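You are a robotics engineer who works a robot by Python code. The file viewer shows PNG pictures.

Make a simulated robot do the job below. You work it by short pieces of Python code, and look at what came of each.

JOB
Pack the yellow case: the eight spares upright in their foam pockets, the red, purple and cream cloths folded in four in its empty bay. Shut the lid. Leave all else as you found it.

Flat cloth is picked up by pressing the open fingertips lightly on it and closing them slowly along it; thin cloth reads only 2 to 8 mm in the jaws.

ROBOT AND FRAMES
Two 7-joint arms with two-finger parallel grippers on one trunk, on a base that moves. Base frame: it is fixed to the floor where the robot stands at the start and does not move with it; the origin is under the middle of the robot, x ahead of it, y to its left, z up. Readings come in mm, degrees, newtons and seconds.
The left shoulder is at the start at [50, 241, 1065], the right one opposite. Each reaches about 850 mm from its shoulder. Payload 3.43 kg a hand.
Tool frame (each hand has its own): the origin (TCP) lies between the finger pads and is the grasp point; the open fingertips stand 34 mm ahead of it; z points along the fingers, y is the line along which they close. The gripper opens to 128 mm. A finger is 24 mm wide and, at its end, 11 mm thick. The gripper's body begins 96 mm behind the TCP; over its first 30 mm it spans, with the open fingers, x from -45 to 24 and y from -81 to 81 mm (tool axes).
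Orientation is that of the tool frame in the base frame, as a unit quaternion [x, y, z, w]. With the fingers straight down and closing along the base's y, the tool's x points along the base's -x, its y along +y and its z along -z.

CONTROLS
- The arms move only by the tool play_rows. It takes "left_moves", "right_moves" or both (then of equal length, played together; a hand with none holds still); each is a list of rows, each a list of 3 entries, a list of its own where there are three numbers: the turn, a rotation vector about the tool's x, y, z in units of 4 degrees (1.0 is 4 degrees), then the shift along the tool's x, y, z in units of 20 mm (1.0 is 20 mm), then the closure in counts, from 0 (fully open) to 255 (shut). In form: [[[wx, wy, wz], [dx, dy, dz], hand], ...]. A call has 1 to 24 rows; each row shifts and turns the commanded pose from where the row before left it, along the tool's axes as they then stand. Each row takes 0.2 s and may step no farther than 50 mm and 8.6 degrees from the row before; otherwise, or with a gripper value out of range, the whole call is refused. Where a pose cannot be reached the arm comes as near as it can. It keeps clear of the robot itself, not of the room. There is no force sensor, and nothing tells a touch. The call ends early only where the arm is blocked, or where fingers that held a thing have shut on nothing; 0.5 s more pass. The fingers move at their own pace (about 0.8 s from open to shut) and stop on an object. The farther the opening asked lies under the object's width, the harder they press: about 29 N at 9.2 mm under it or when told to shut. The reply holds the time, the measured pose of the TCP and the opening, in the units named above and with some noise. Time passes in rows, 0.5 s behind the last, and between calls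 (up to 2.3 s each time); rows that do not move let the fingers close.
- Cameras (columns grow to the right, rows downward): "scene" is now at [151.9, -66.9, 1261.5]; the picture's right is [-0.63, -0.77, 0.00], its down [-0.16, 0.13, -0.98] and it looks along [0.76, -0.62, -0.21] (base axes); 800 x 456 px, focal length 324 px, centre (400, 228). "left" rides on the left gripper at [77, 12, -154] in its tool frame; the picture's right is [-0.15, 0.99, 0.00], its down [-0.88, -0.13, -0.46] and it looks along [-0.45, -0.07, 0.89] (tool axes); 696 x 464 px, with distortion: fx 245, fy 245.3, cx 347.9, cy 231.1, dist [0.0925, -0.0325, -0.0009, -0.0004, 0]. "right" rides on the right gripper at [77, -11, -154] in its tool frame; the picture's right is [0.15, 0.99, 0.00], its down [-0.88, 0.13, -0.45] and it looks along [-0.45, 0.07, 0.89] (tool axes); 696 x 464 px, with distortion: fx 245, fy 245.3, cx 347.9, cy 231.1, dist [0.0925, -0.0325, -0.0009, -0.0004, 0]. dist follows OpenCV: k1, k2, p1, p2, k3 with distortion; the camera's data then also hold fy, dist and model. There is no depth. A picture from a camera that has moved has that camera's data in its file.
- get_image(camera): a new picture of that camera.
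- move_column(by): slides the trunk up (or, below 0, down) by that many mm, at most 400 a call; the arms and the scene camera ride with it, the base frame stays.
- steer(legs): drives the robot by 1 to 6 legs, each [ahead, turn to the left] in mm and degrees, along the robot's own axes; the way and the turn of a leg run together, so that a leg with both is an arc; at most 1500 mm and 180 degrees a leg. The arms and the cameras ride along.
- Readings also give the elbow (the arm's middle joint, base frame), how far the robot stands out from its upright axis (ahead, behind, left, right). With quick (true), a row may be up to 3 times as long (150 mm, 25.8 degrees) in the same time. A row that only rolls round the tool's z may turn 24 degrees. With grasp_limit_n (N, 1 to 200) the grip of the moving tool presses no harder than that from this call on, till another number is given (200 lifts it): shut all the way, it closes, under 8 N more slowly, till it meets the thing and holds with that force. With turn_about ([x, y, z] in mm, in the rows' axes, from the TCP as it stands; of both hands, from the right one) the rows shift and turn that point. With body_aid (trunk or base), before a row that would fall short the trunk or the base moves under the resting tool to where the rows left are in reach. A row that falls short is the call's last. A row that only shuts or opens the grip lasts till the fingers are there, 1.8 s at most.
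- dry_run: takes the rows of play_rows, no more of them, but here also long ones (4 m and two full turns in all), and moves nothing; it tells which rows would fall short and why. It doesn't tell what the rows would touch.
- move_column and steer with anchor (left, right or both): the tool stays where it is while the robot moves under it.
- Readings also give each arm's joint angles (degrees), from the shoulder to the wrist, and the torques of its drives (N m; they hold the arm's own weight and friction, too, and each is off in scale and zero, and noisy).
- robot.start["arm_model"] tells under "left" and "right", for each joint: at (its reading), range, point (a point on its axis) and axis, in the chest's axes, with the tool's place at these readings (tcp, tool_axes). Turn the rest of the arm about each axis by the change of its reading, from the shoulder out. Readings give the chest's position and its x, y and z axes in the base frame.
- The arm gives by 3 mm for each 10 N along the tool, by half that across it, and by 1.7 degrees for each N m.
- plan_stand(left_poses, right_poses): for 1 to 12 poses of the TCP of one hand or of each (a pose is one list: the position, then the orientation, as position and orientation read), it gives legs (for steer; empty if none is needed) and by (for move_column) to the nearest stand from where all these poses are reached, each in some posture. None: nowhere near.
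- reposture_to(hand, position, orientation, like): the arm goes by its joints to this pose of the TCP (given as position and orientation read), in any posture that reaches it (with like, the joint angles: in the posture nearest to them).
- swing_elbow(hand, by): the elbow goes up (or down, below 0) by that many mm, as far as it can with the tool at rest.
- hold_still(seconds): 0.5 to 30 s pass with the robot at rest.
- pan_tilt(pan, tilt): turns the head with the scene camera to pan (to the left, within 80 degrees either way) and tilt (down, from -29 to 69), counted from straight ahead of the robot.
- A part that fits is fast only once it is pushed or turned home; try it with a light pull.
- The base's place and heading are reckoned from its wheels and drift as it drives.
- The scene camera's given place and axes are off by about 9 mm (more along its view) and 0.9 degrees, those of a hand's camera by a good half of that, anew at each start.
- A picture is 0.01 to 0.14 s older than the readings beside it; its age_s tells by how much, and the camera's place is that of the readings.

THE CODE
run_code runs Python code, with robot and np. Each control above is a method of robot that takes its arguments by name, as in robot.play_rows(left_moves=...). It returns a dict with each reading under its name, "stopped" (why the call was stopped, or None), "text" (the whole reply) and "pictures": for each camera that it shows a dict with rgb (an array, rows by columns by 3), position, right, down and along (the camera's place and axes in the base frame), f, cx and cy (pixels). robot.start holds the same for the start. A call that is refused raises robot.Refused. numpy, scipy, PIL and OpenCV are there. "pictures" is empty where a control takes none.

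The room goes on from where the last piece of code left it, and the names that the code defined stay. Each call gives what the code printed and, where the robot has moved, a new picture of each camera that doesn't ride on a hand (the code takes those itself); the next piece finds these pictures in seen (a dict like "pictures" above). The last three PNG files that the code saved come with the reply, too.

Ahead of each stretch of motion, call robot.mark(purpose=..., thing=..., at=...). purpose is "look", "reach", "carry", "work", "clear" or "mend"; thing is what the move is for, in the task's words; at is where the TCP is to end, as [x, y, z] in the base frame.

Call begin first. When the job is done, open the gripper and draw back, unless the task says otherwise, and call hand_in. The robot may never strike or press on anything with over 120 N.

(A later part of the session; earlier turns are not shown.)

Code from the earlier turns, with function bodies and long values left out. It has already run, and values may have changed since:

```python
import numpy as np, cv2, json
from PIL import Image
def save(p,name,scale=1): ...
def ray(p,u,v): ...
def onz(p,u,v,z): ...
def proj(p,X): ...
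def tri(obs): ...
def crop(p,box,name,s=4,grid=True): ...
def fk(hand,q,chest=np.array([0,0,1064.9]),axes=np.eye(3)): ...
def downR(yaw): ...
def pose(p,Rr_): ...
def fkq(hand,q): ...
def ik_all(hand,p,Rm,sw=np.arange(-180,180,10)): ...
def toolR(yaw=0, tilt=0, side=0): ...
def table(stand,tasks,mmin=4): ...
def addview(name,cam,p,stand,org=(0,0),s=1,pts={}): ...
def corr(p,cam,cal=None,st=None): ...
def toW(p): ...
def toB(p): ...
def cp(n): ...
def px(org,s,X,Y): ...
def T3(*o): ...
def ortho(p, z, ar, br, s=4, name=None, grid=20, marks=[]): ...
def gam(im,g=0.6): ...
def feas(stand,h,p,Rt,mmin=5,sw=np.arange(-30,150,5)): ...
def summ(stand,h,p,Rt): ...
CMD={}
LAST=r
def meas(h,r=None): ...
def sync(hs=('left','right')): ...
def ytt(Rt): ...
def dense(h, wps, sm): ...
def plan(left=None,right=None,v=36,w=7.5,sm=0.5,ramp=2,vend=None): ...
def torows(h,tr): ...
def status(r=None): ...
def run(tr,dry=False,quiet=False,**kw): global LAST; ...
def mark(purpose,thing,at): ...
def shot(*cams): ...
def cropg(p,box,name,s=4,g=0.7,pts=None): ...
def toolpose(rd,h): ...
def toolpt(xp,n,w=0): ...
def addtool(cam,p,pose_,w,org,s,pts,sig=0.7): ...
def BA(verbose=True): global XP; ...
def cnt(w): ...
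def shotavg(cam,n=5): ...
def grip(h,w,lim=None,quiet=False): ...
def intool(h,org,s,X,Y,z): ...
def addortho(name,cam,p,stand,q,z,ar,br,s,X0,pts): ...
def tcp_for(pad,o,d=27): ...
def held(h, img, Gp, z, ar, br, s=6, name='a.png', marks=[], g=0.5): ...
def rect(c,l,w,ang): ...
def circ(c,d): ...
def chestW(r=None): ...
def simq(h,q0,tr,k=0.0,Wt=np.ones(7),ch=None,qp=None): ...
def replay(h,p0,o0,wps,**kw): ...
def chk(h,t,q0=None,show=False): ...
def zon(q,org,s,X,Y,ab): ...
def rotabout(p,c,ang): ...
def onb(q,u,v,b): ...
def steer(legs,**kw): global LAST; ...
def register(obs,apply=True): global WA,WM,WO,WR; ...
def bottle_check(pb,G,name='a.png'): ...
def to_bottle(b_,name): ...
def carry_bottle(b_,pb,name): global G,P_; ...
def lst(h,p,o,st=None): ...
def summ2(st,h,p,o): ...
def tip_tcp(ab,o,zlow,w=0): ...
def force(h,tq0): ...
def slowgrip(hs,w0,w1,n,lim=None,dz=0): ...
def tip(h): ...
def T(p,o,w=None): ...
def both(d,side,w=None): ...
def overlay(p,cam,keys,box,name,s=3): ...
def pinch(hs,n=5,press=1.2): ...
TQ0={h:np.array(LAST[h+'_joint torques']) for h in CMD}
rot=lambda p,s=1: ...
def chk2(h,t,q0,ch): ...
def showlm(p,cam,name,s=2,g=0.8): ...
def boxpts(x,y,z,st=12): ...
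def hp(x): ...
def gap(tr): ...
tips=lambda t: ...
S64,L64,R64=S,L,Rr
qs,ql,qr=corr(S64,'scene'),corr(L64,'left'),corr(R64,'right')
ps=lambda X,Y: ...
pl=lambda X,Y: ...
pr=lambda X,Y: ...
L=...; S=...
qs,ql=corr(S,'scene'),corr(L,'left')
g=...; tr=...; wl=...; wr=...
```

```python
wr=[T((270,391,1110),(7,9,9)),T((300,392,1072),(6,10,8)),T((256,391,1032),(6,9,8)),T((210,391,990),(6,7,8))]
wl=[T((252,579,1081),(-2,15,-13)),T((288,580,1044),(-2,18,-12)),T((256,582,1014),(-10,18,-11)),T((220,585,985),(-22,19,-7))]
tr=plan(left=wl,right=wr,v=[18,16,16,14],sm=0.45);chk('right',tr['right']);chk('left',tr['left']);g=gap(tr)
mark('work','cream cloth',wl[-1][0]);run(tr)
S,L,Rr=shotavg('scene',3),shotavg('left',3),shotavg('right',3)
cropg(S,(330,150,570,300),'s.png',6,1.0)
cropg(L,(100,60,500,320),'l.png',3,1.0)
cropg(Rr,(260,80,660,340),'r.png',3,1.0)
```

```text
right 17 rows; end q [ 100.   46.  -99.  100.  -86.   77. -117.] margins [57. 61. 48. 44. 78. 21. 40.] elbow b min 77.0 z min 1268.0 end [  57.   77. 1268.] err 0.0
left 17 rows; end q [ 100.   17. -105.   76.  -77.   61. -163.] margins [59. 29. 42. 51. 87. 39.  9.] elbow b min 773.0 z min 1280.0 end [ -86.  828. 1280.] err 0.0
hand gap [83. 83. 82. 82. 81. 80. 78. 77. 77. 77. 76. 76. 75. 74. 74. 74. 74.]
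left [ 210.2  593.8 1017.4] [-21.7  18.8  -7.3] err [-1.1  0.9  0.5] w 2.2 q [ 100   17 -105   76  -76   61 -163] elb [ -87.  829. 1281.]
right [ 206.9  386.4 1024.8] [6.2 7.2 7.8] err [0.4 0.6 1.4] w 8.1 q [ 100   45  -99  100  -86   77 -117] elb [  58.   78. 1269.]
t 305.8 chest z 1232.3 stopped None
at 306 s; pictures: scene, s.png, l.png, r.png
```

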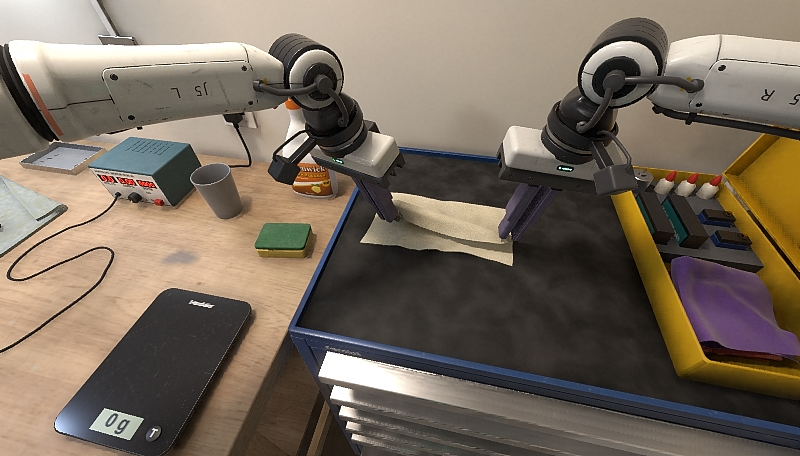

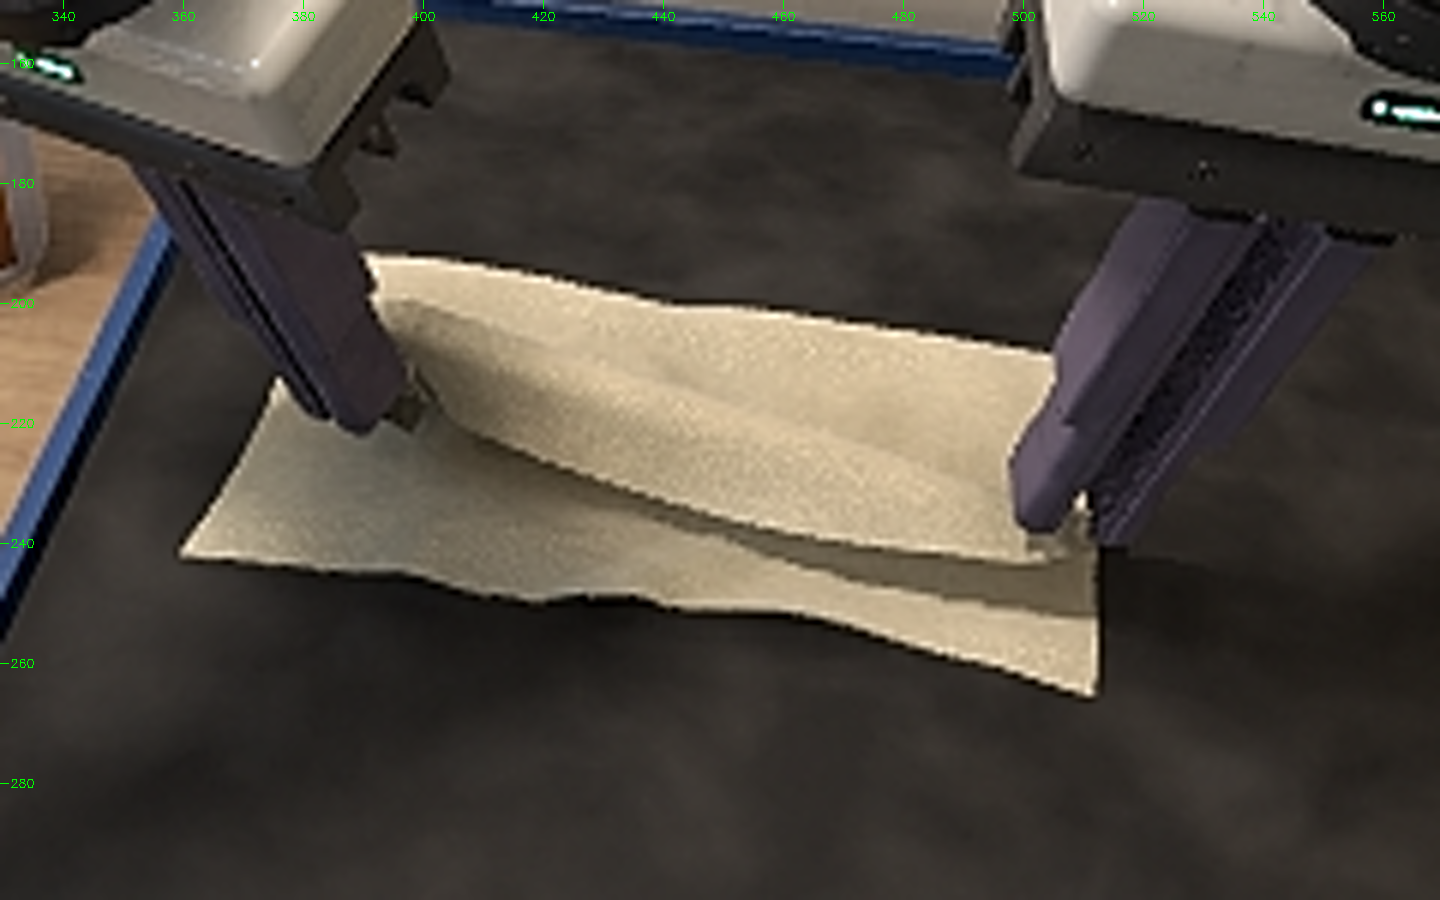

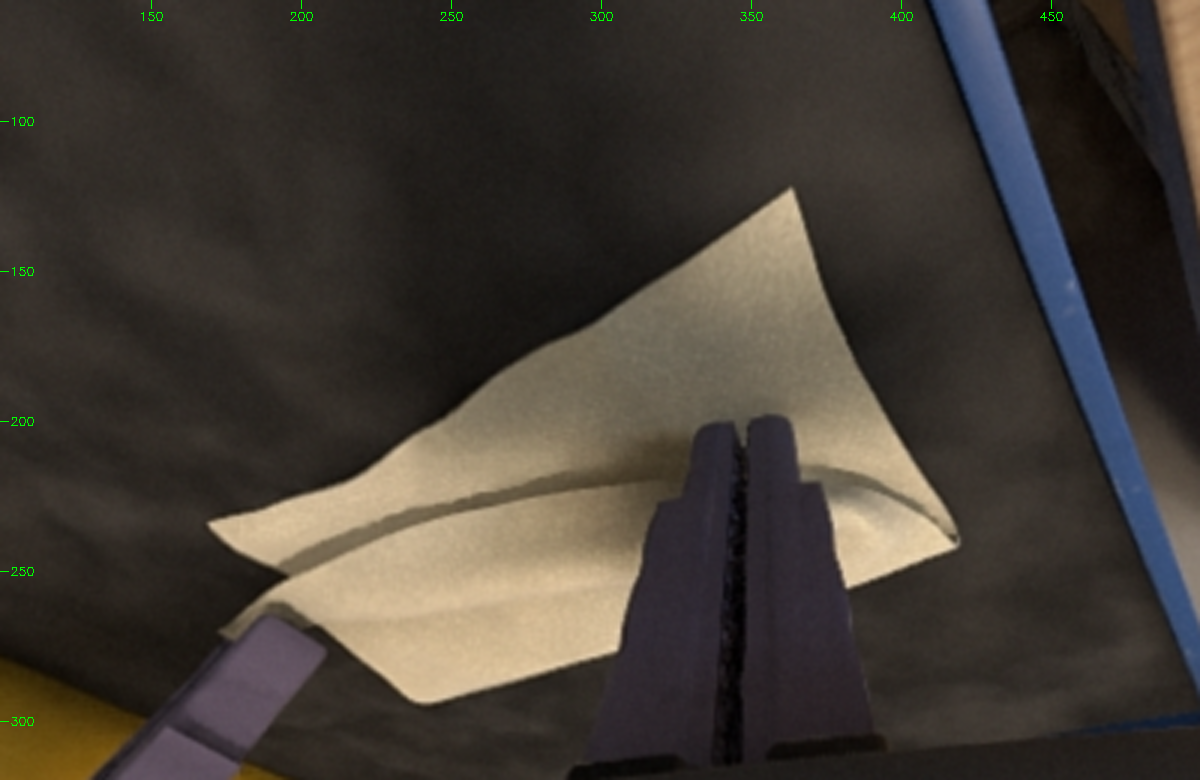

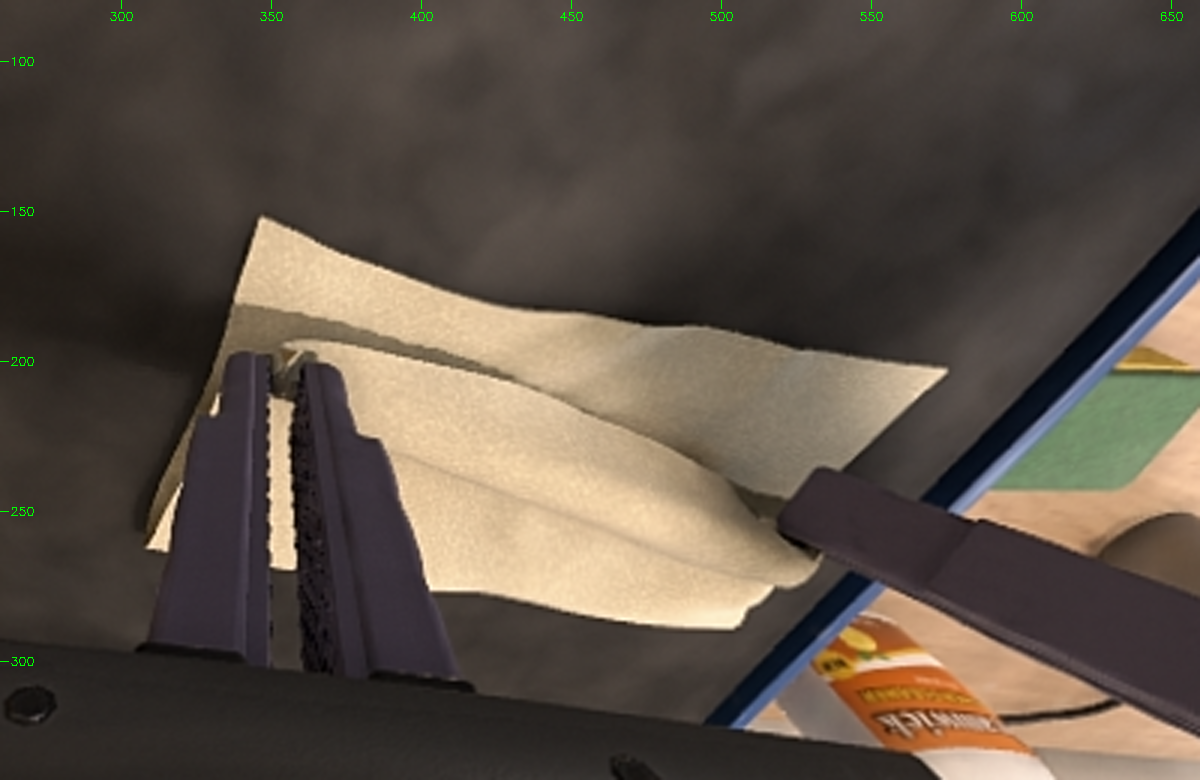

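```python
wr=[T((186,389,969),(6,6,7))]
wl=[T((197,589,973),(-26,20,-6))]
tr=plan(left=wl,right=wr,v=11,ramp=1);chk('left',tr['left']);chk('right',tr['right'])
mark('work','cream cloth',wl[-1][0]);run(tr)
wr=[T((185,381,969),(6,6,7),27)]
wl=[T((196,599,974),(-26,20,-6),26)]
mark('clear','cream cloth',wl[-1][0])
run(plan(left=wl,right=wr,v=4,ramp=0))
S,L,Rr=shotavg('scene',3),shotavg('left',3),shotavg('right',3)
cropg(S,(330,150,570,300),'s.png',6,1.0)
cropg(L,(100,60,500,320),'l.png',3,1.0)
cropg(Rr,(260,80,660,340),'r.png',3,1.0)
```

```text
left 4 rows; end q [ 100.   21. -106.   84.  -80.   58. -162.] margins [70. 41. 41. 60. 84. 55.  9.] elbow b min 831.0 z min 1279.0 end [ -98.  847. 1279.] err 0.0
right 4 rows; end q [  98.   46. -100.  104.  -88.   76. -113.] margins [71. 69. 47. 40. 76. 38. 56.] elbow b min 73.0 z min 1262.0 end [  56.   73. 1262.] err 0.0
left [ 185.9  597.3 1005.2] [-25.9  19.8  -6.2] err [-2.2  0.   0.4] w 2.2 q [ 100   21 -106   84  -80   58 -162] elb [ -98.  848. 1279.]
right [ 182.8  385.5 1004.8] [6.2 6.2 7.2] err [-0.1  1.   2.2] w 8.1 q [  98   46 -100  104  -88   76 -113] elb [  56.   72. 1262.]
t 307.0 chest z 1232.3 stopped None
left [ 185.3  607.9 1006.1] [-25.7  19.7  -6.2] err [-1.8  0.6  0.3] w 25.2 q [ 100   23 -106   85  -79   59 -163] elb [-103.  854. 1279.]
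right [ 182.2  377.1 1004.1] [6.3 5.8 7. ] err [0.3 0.6 1.5] w 26.3 q [  98   48 -100  105  -88   76 -114] elb [  53.   66. 1261.]
t 308.2 chest z 1232.3 stopped None
at 308 s; pictures: scene, s.png, l.png, r.png
```

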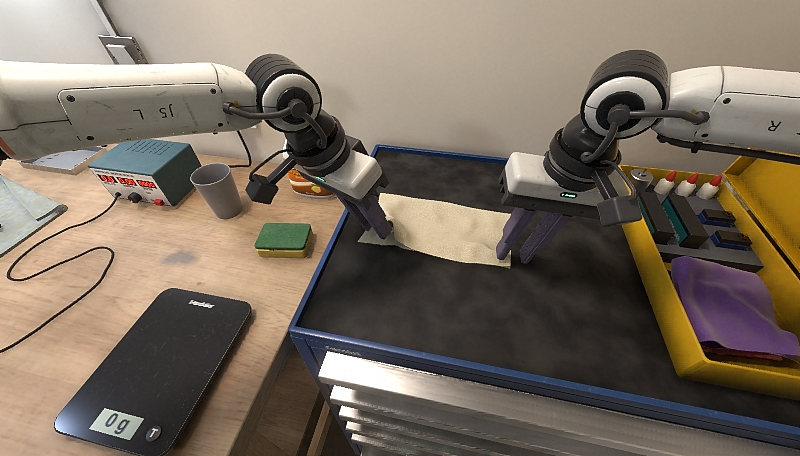

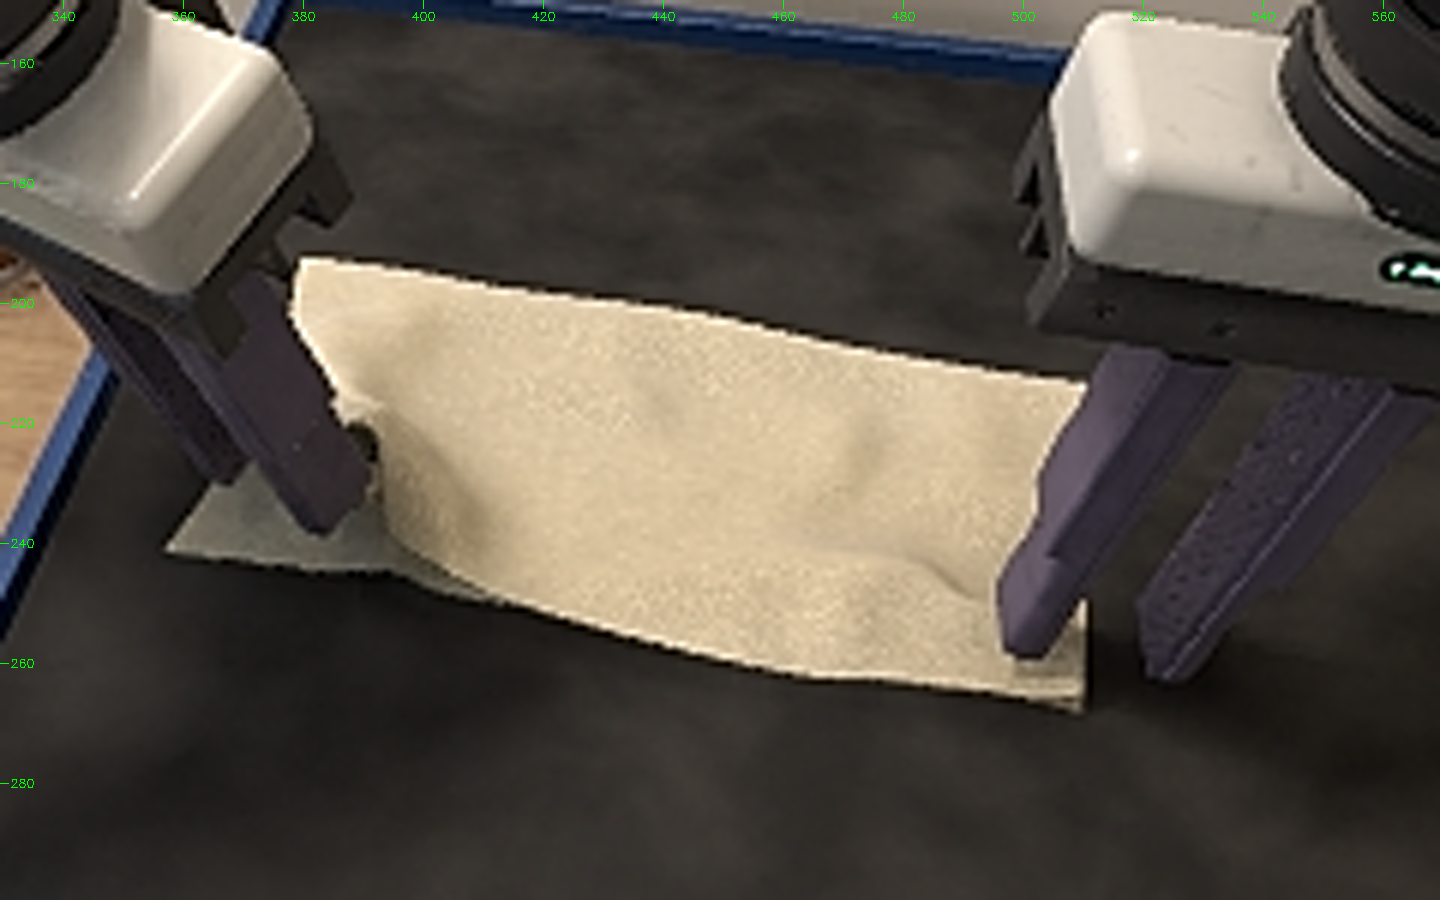

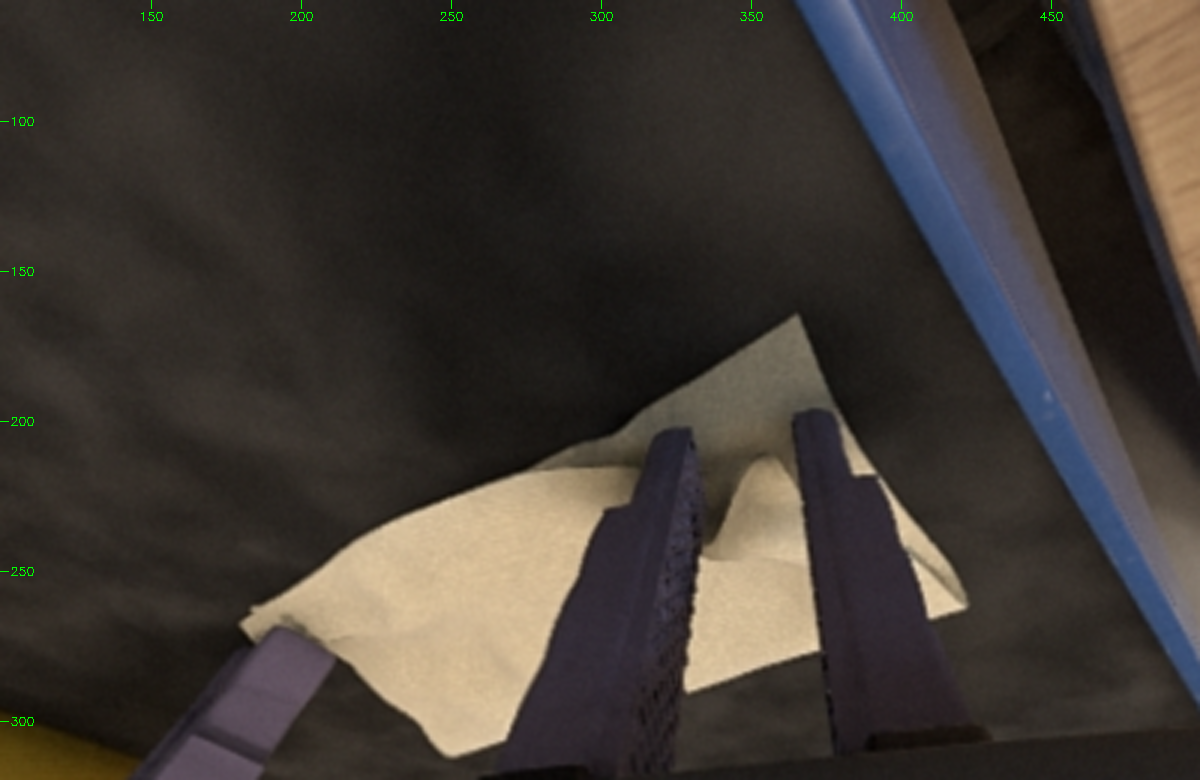

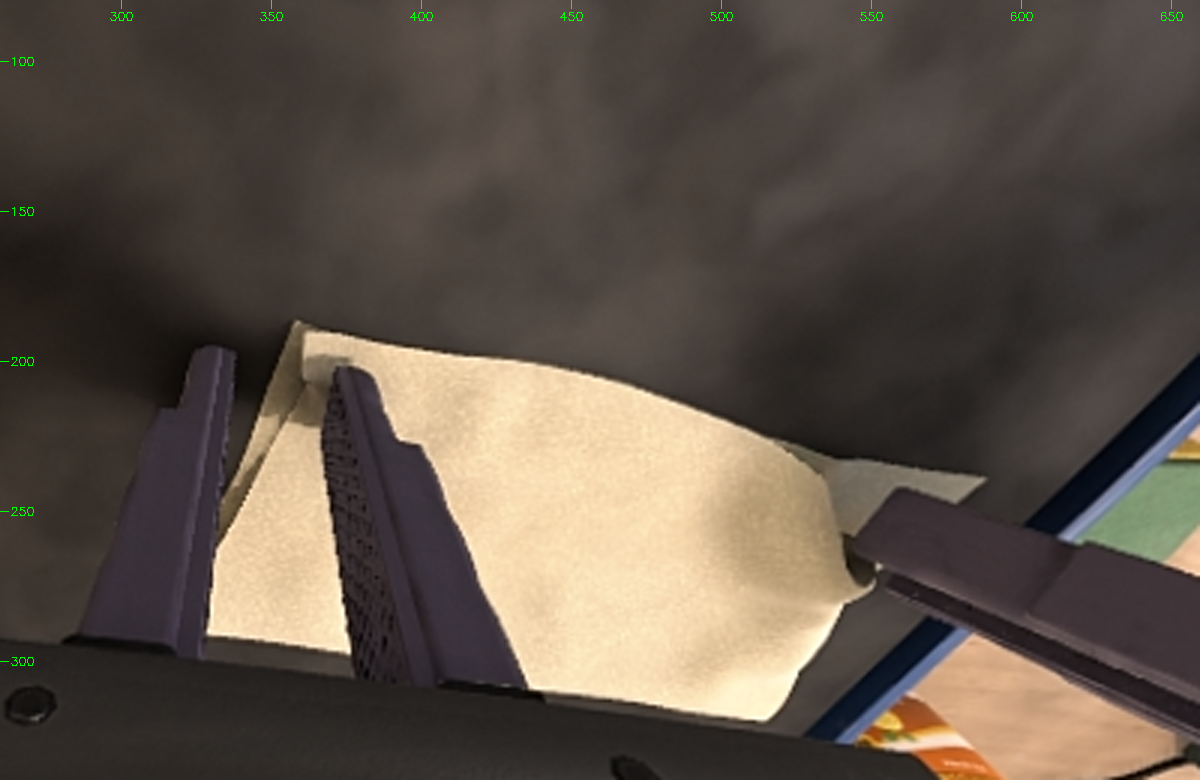

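```python
wr=[T((186,378,1010),(6,8,6)),T((235,400,1180),(14,18,4)),T((290,450,1320),(20,26,0)),(np.array([301,473,1385.]),(22,28,0),29)]
wl=[T((190,604,1005),(-22,19,-6)),T((195,600,1030),(-16,18,-4),35),T((205,570,1035),(-6,15,-2),48),T((215,540,1032),(0,13,0),56)]
tr=plan(left=wl,right=wr,v=[20,38,38,30]);chk('right',tr['right']);chk('left',tr['left']);g=gap(tr)
if g>30:
    mark('reach','cream cloth',tip_tcp((232,503),(0,13,0),961.5));run(tr)
    S,L,Rr=shotavg('scene',3),shotavg('left',3),shotavg('right',3);S65,L65,R65=S,L,Rr
    cropg(S,(330,150,570,300),'s.png',6,1.2)
    cropg(L,(180,60,580,320),'l.png',3,1.2)
    a=ortho(corr(S,'scene'),964,(150,320),(360,650),3.5);b=ortho(corr(L,'left'),964,(150,320),(360,650),3.5)
    Image.fromarray(gam(np.vstack([a,b]),1.3)).save('o.png')
```

```text
right 15 rows; end q [ 127.    8.  -88.   35.  -85.   98. -157.] margins [43. 31. 47. 33. 76. 17. 15.] elbow b min 64.0 z min 1263.0 end [  23.  258. 1421.] err 0.0
left 15 rows; end q [ 109.    1. -107.   68.  -76.   74. -132.] margins [61. 24. 40. 58. 85. 41.  9.] elbow b min 743.0 z min 1281.0 end [ -65.  743. 1327.] err 0.0
hand gap [ 98.  98.  98.  97.  97.  97. 100. 104.  97.  92.  80.  78.  85.  90.  92.]
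left [ 206.1  540.6 1065.8] [ 0.4 12.7 -0. ] err [-1.3  0.6  0.7] w 56.2 q [ 109    1 -108   68  -75   74 -131] elb [ -65.  743. 1328.]
right [ 299.9  473.3 1387.5] [22.2 28.2 -0.2] err [-1.1  0.3  2.5] w 29.2 q [ 128    8  -87   34  -86   99 -158] elb [  23.  260. 1421.]
t 312.3 chest z 1231.3 stopped None
at 312 s; pictures: scene, s.png, l.png, o.png
```

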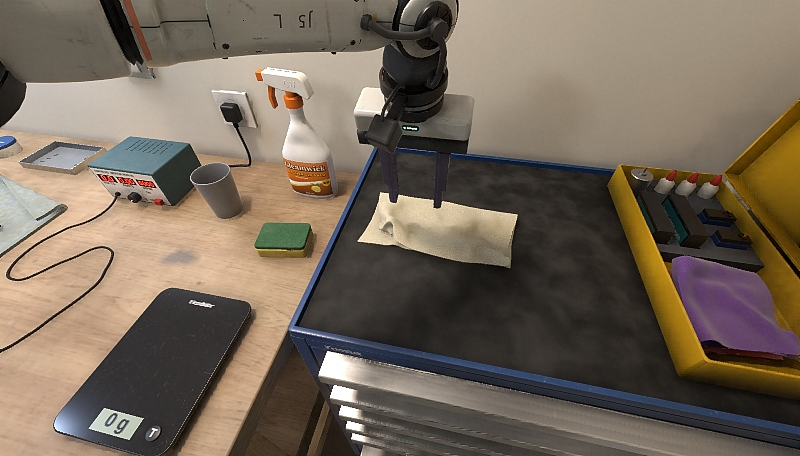

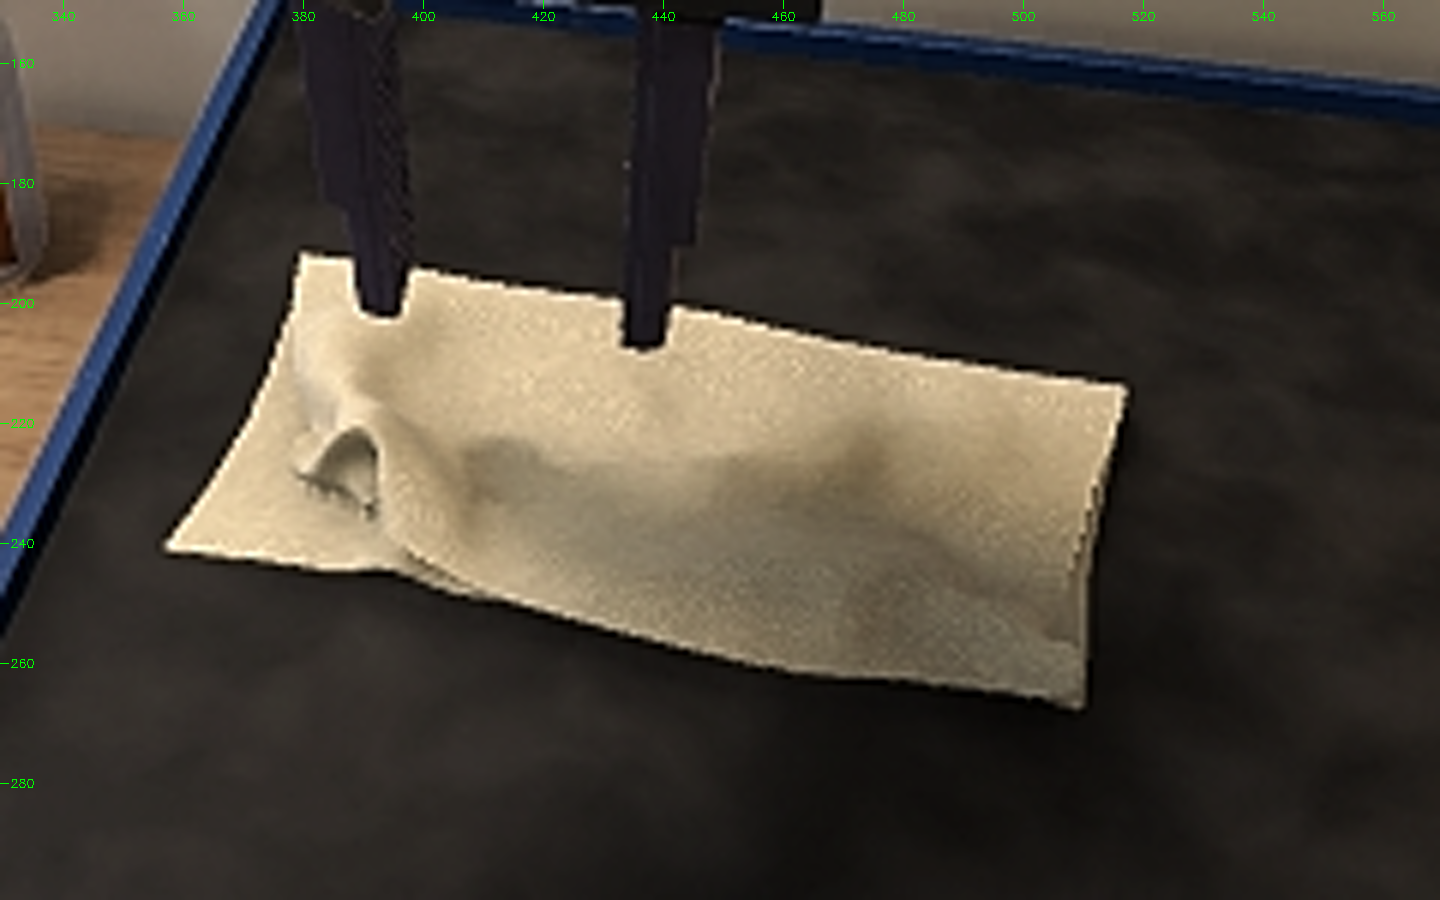

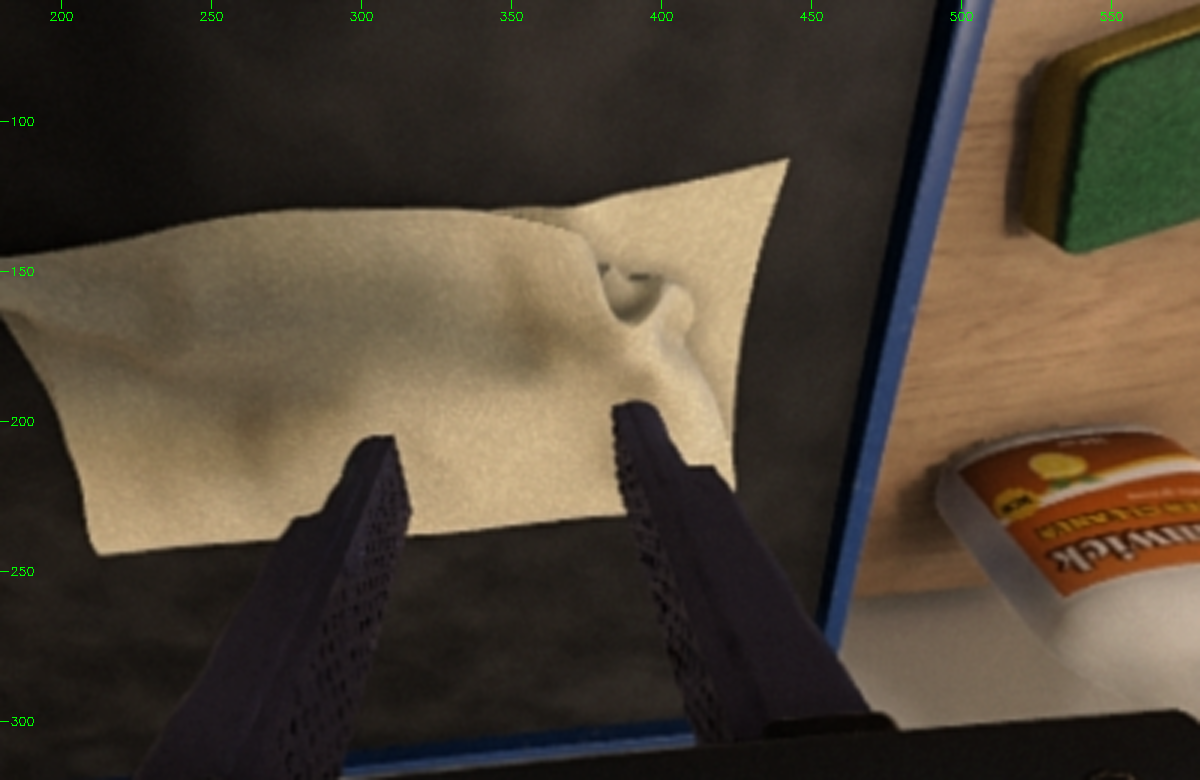

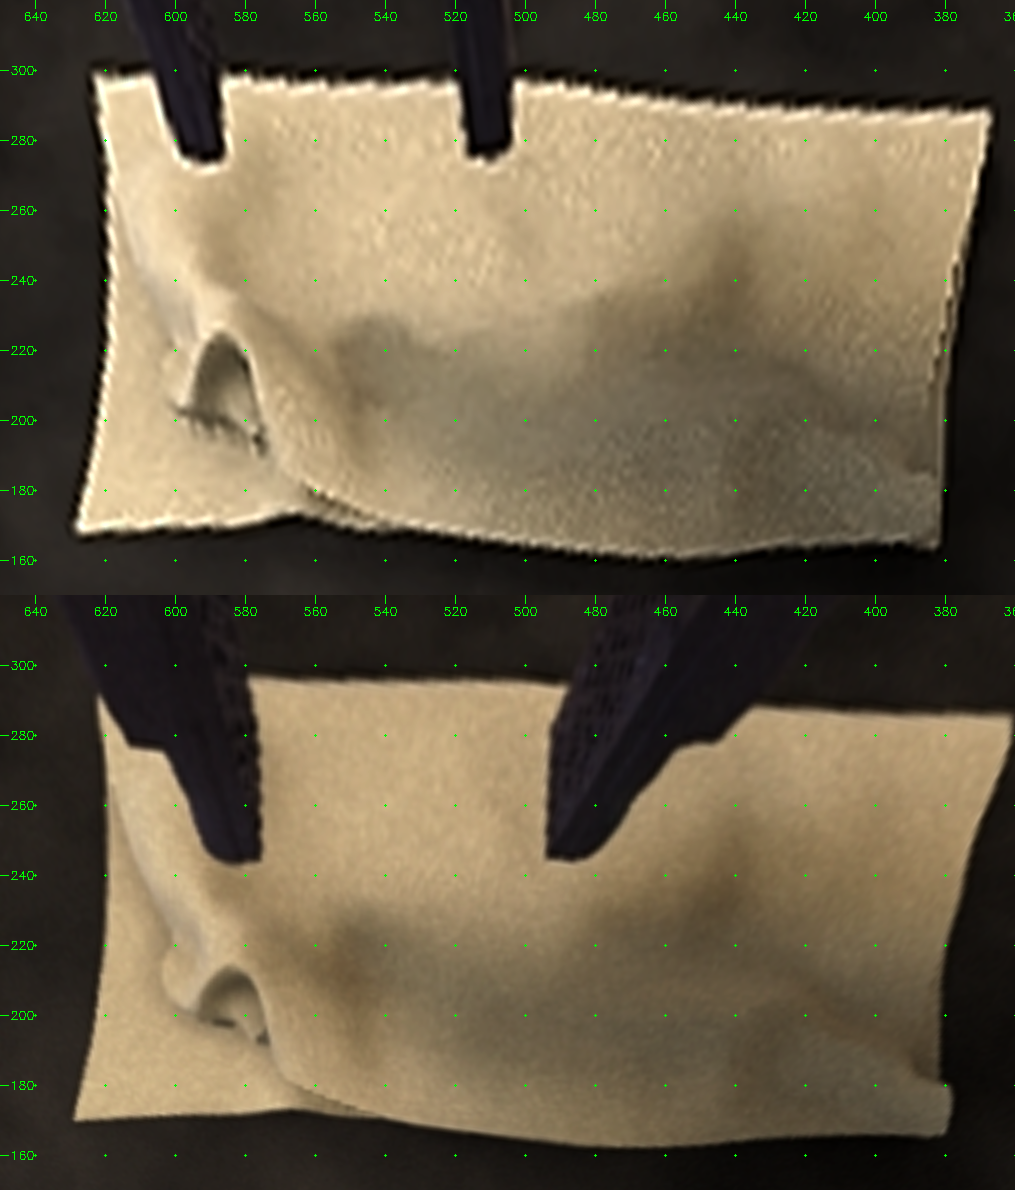

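```python
oM=(-1.5,11,0);pM=tip_tcp((232,499),oM,961.3)
tr=plan(left=[(pM+[-5,6,28],oM,56),(pM+[-1,0,7],oM,56)],v=[22,12]);chk('left',tr['left'])
mark('reach','cream cloth',pM);run(tr,quiet=True);TQ0['left']=np.array(LAST['left_joint torques']);print(meas('left')[0]-CMD['left'][0])
run(plan(left=[(pM+[0,0,-0.5],oM,56)],v=6,ramp=1),quiet=True)
print(force('left',TQ0['left']),meas('left')[0]-CMD['left'][0])
pinch(['left'],7,1.4)
print(force('left',TQ0['left']))
S,L=shotavg('scene',3),shotavg('left',3)
cropg(L,(180,80,560,320),'l.png',3,1.1)
cropg(S,(330,150,570,300),'s.png',5,1.1)
```

```text
left 7 rows; end q [ 101.   -9. -110.   54.  -76.   71. -136.] margins [61. 14. 37. 52. 88. 42. 36.] elbow b min 692.0 z min 1283.0 end [ -47.  692. 1283.] err 0.0
[-1.18516306  0.76514209  0.72577681]
[-1.2  0.9  3.2] [-0.93708242  1.14236182  1.82577681]
left [224.7 499.4 997.9] [-1.2 10.7  0. ] err [-0.8  0.2  2.2] w 4.1 q [ 100  -10 -110   54  -77   72 -136] elb [ -46.  691. 1278.]
right [ 299.3  473.5 1387.7] [22.2 28.2 -0.3] err [-1.7  0.5  2.7] w 29.2 q [ 128    8  -87   34  -86   99 -158] elb [  22.  260. 1421.]
t 322.9 chest z 1231.3 stopped None
[-0.7  1.2  5.5]
at 323 s; pictures: scene, l.png, s.png
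```

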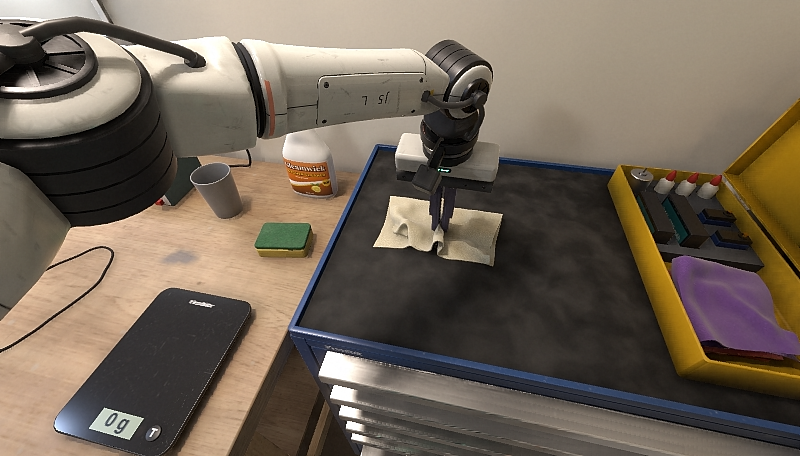

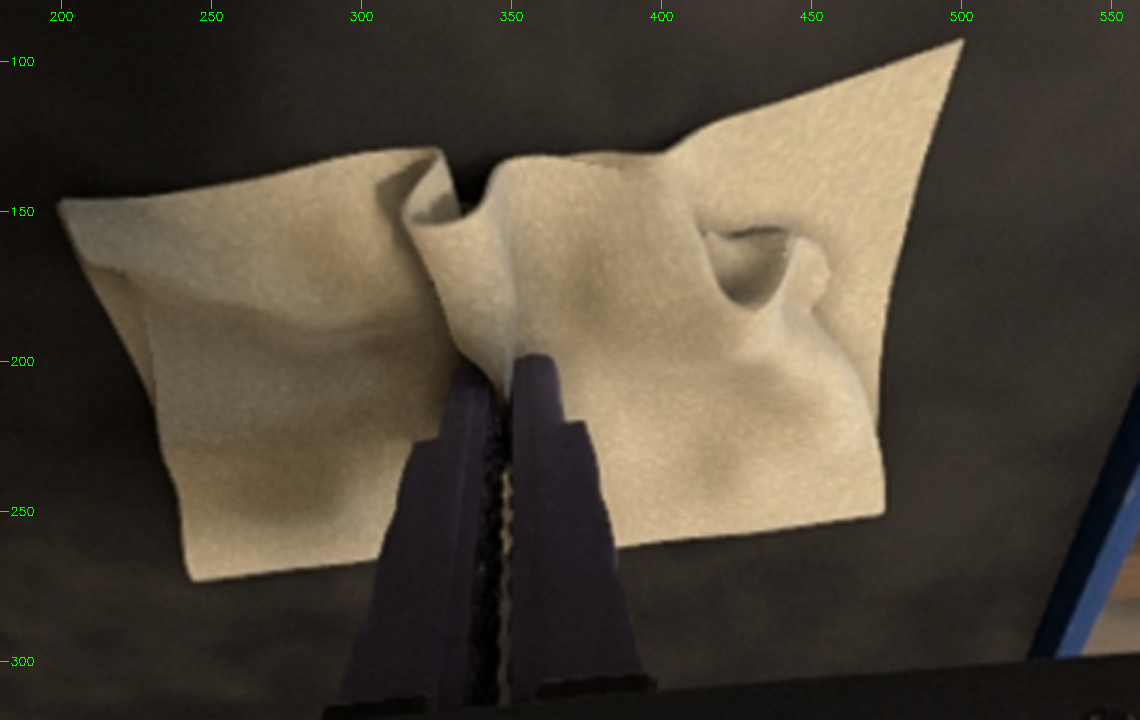

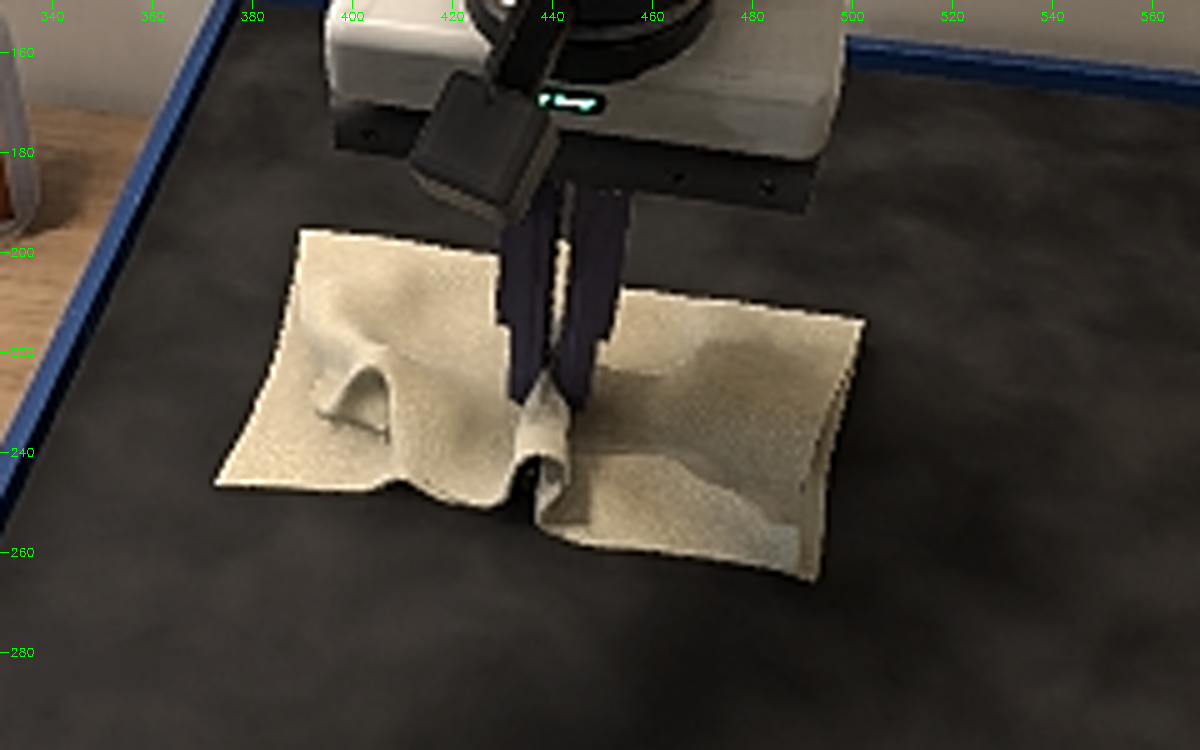

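```python
wl=[T((231,499,1020),(-1,11,0)),T((224,500,1080),(4,9,-3)),T((185,505,1128),(14,6,-10))]
tr=plan(left=wl,v=[16,18,22]);chk('left',tr['left']);g=gap(tr)
if g>25:
    mark('work','cream cloth',wl[-1][0]);run(tr)
    S,L,Rr=shotavg('scene',2),shotavg('left',2),shotavg('right',2)
    cropg(L,(200,60,500,320),'l.png',4,1.0)
    cropg(S,(350,90,530,270),'s.png',6,1.0)
    cropg(Rr,(200,0,600,200),'r.png',3,1.0)
```

```text
left 12 rows; end q [ 115.    1.  -98.   63.  -64.   83. -122.] margins [55. 13. 38. 49. 87. 32. 35.] elbow b min 691.0 z min 1280.0 end [ -78.  741. 1359.] err 0.0
hand gap [96. 90. 84. 77. 70. 61. 52. 44. 36. 22. 17. 17.]
at 323 s; pictures: none, as the robot has not moved
```

```python
wl=[T((231,499,1020),(-1,11,0)),T((224,505,1075),(4,9,-6)),T((192,530,1108),(16,6,-16))]
tr=plan(left=wl,v=[16,18,22]);chk('left',tr['left']);g=gap(tr)
if g>35:
    mark('work','cream cloth',wl[-1][0]);run(tr)
    S,L,Rr=shotavg('scene',2),shotavg('left',2),shotavg('right',2)
    cropg(L,(200,60,500,320),'l.png',4,1.0)
    cropg(S,(330,110,510,290),'s.png',6,1.0)
    cropg(Rr,(200,0,600,200),'r.png',3,1.0)
```

```text
left 12 rows; end q [ 112.    9.  -99.   70.  -65.   76. -122.] margins [58. 13. 38. 51. 87. 35. 35.] elbow b min 691.0 z min 1280.0 end [ -85.  786. 1343.] err 0.0
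hand gap [96. 91. 85. 78. 72. 64. 55. 46. 45. 41. 53. 62.]
left [ 185.2  538.8 1141.7] [ 16.3   5.7 -16. ] err [-1.   0.8  1.2] w 3.7 q [ 112    9  -99   70  -64   76 -122] elb [ -86.  786. 1346.]
right [ 299.8  473.5 1387.4] [22.2 28.2 -0.2] err [-1.2  0.5  2.4] w 29.2 q [ 128    8  -87   34  -86   99 -158] elb [  23.  260. 1421.]
t 325.9 chest z 1231.3 stopped None
at 327 s; pictures: scene, l.png, s.png, r.png
```

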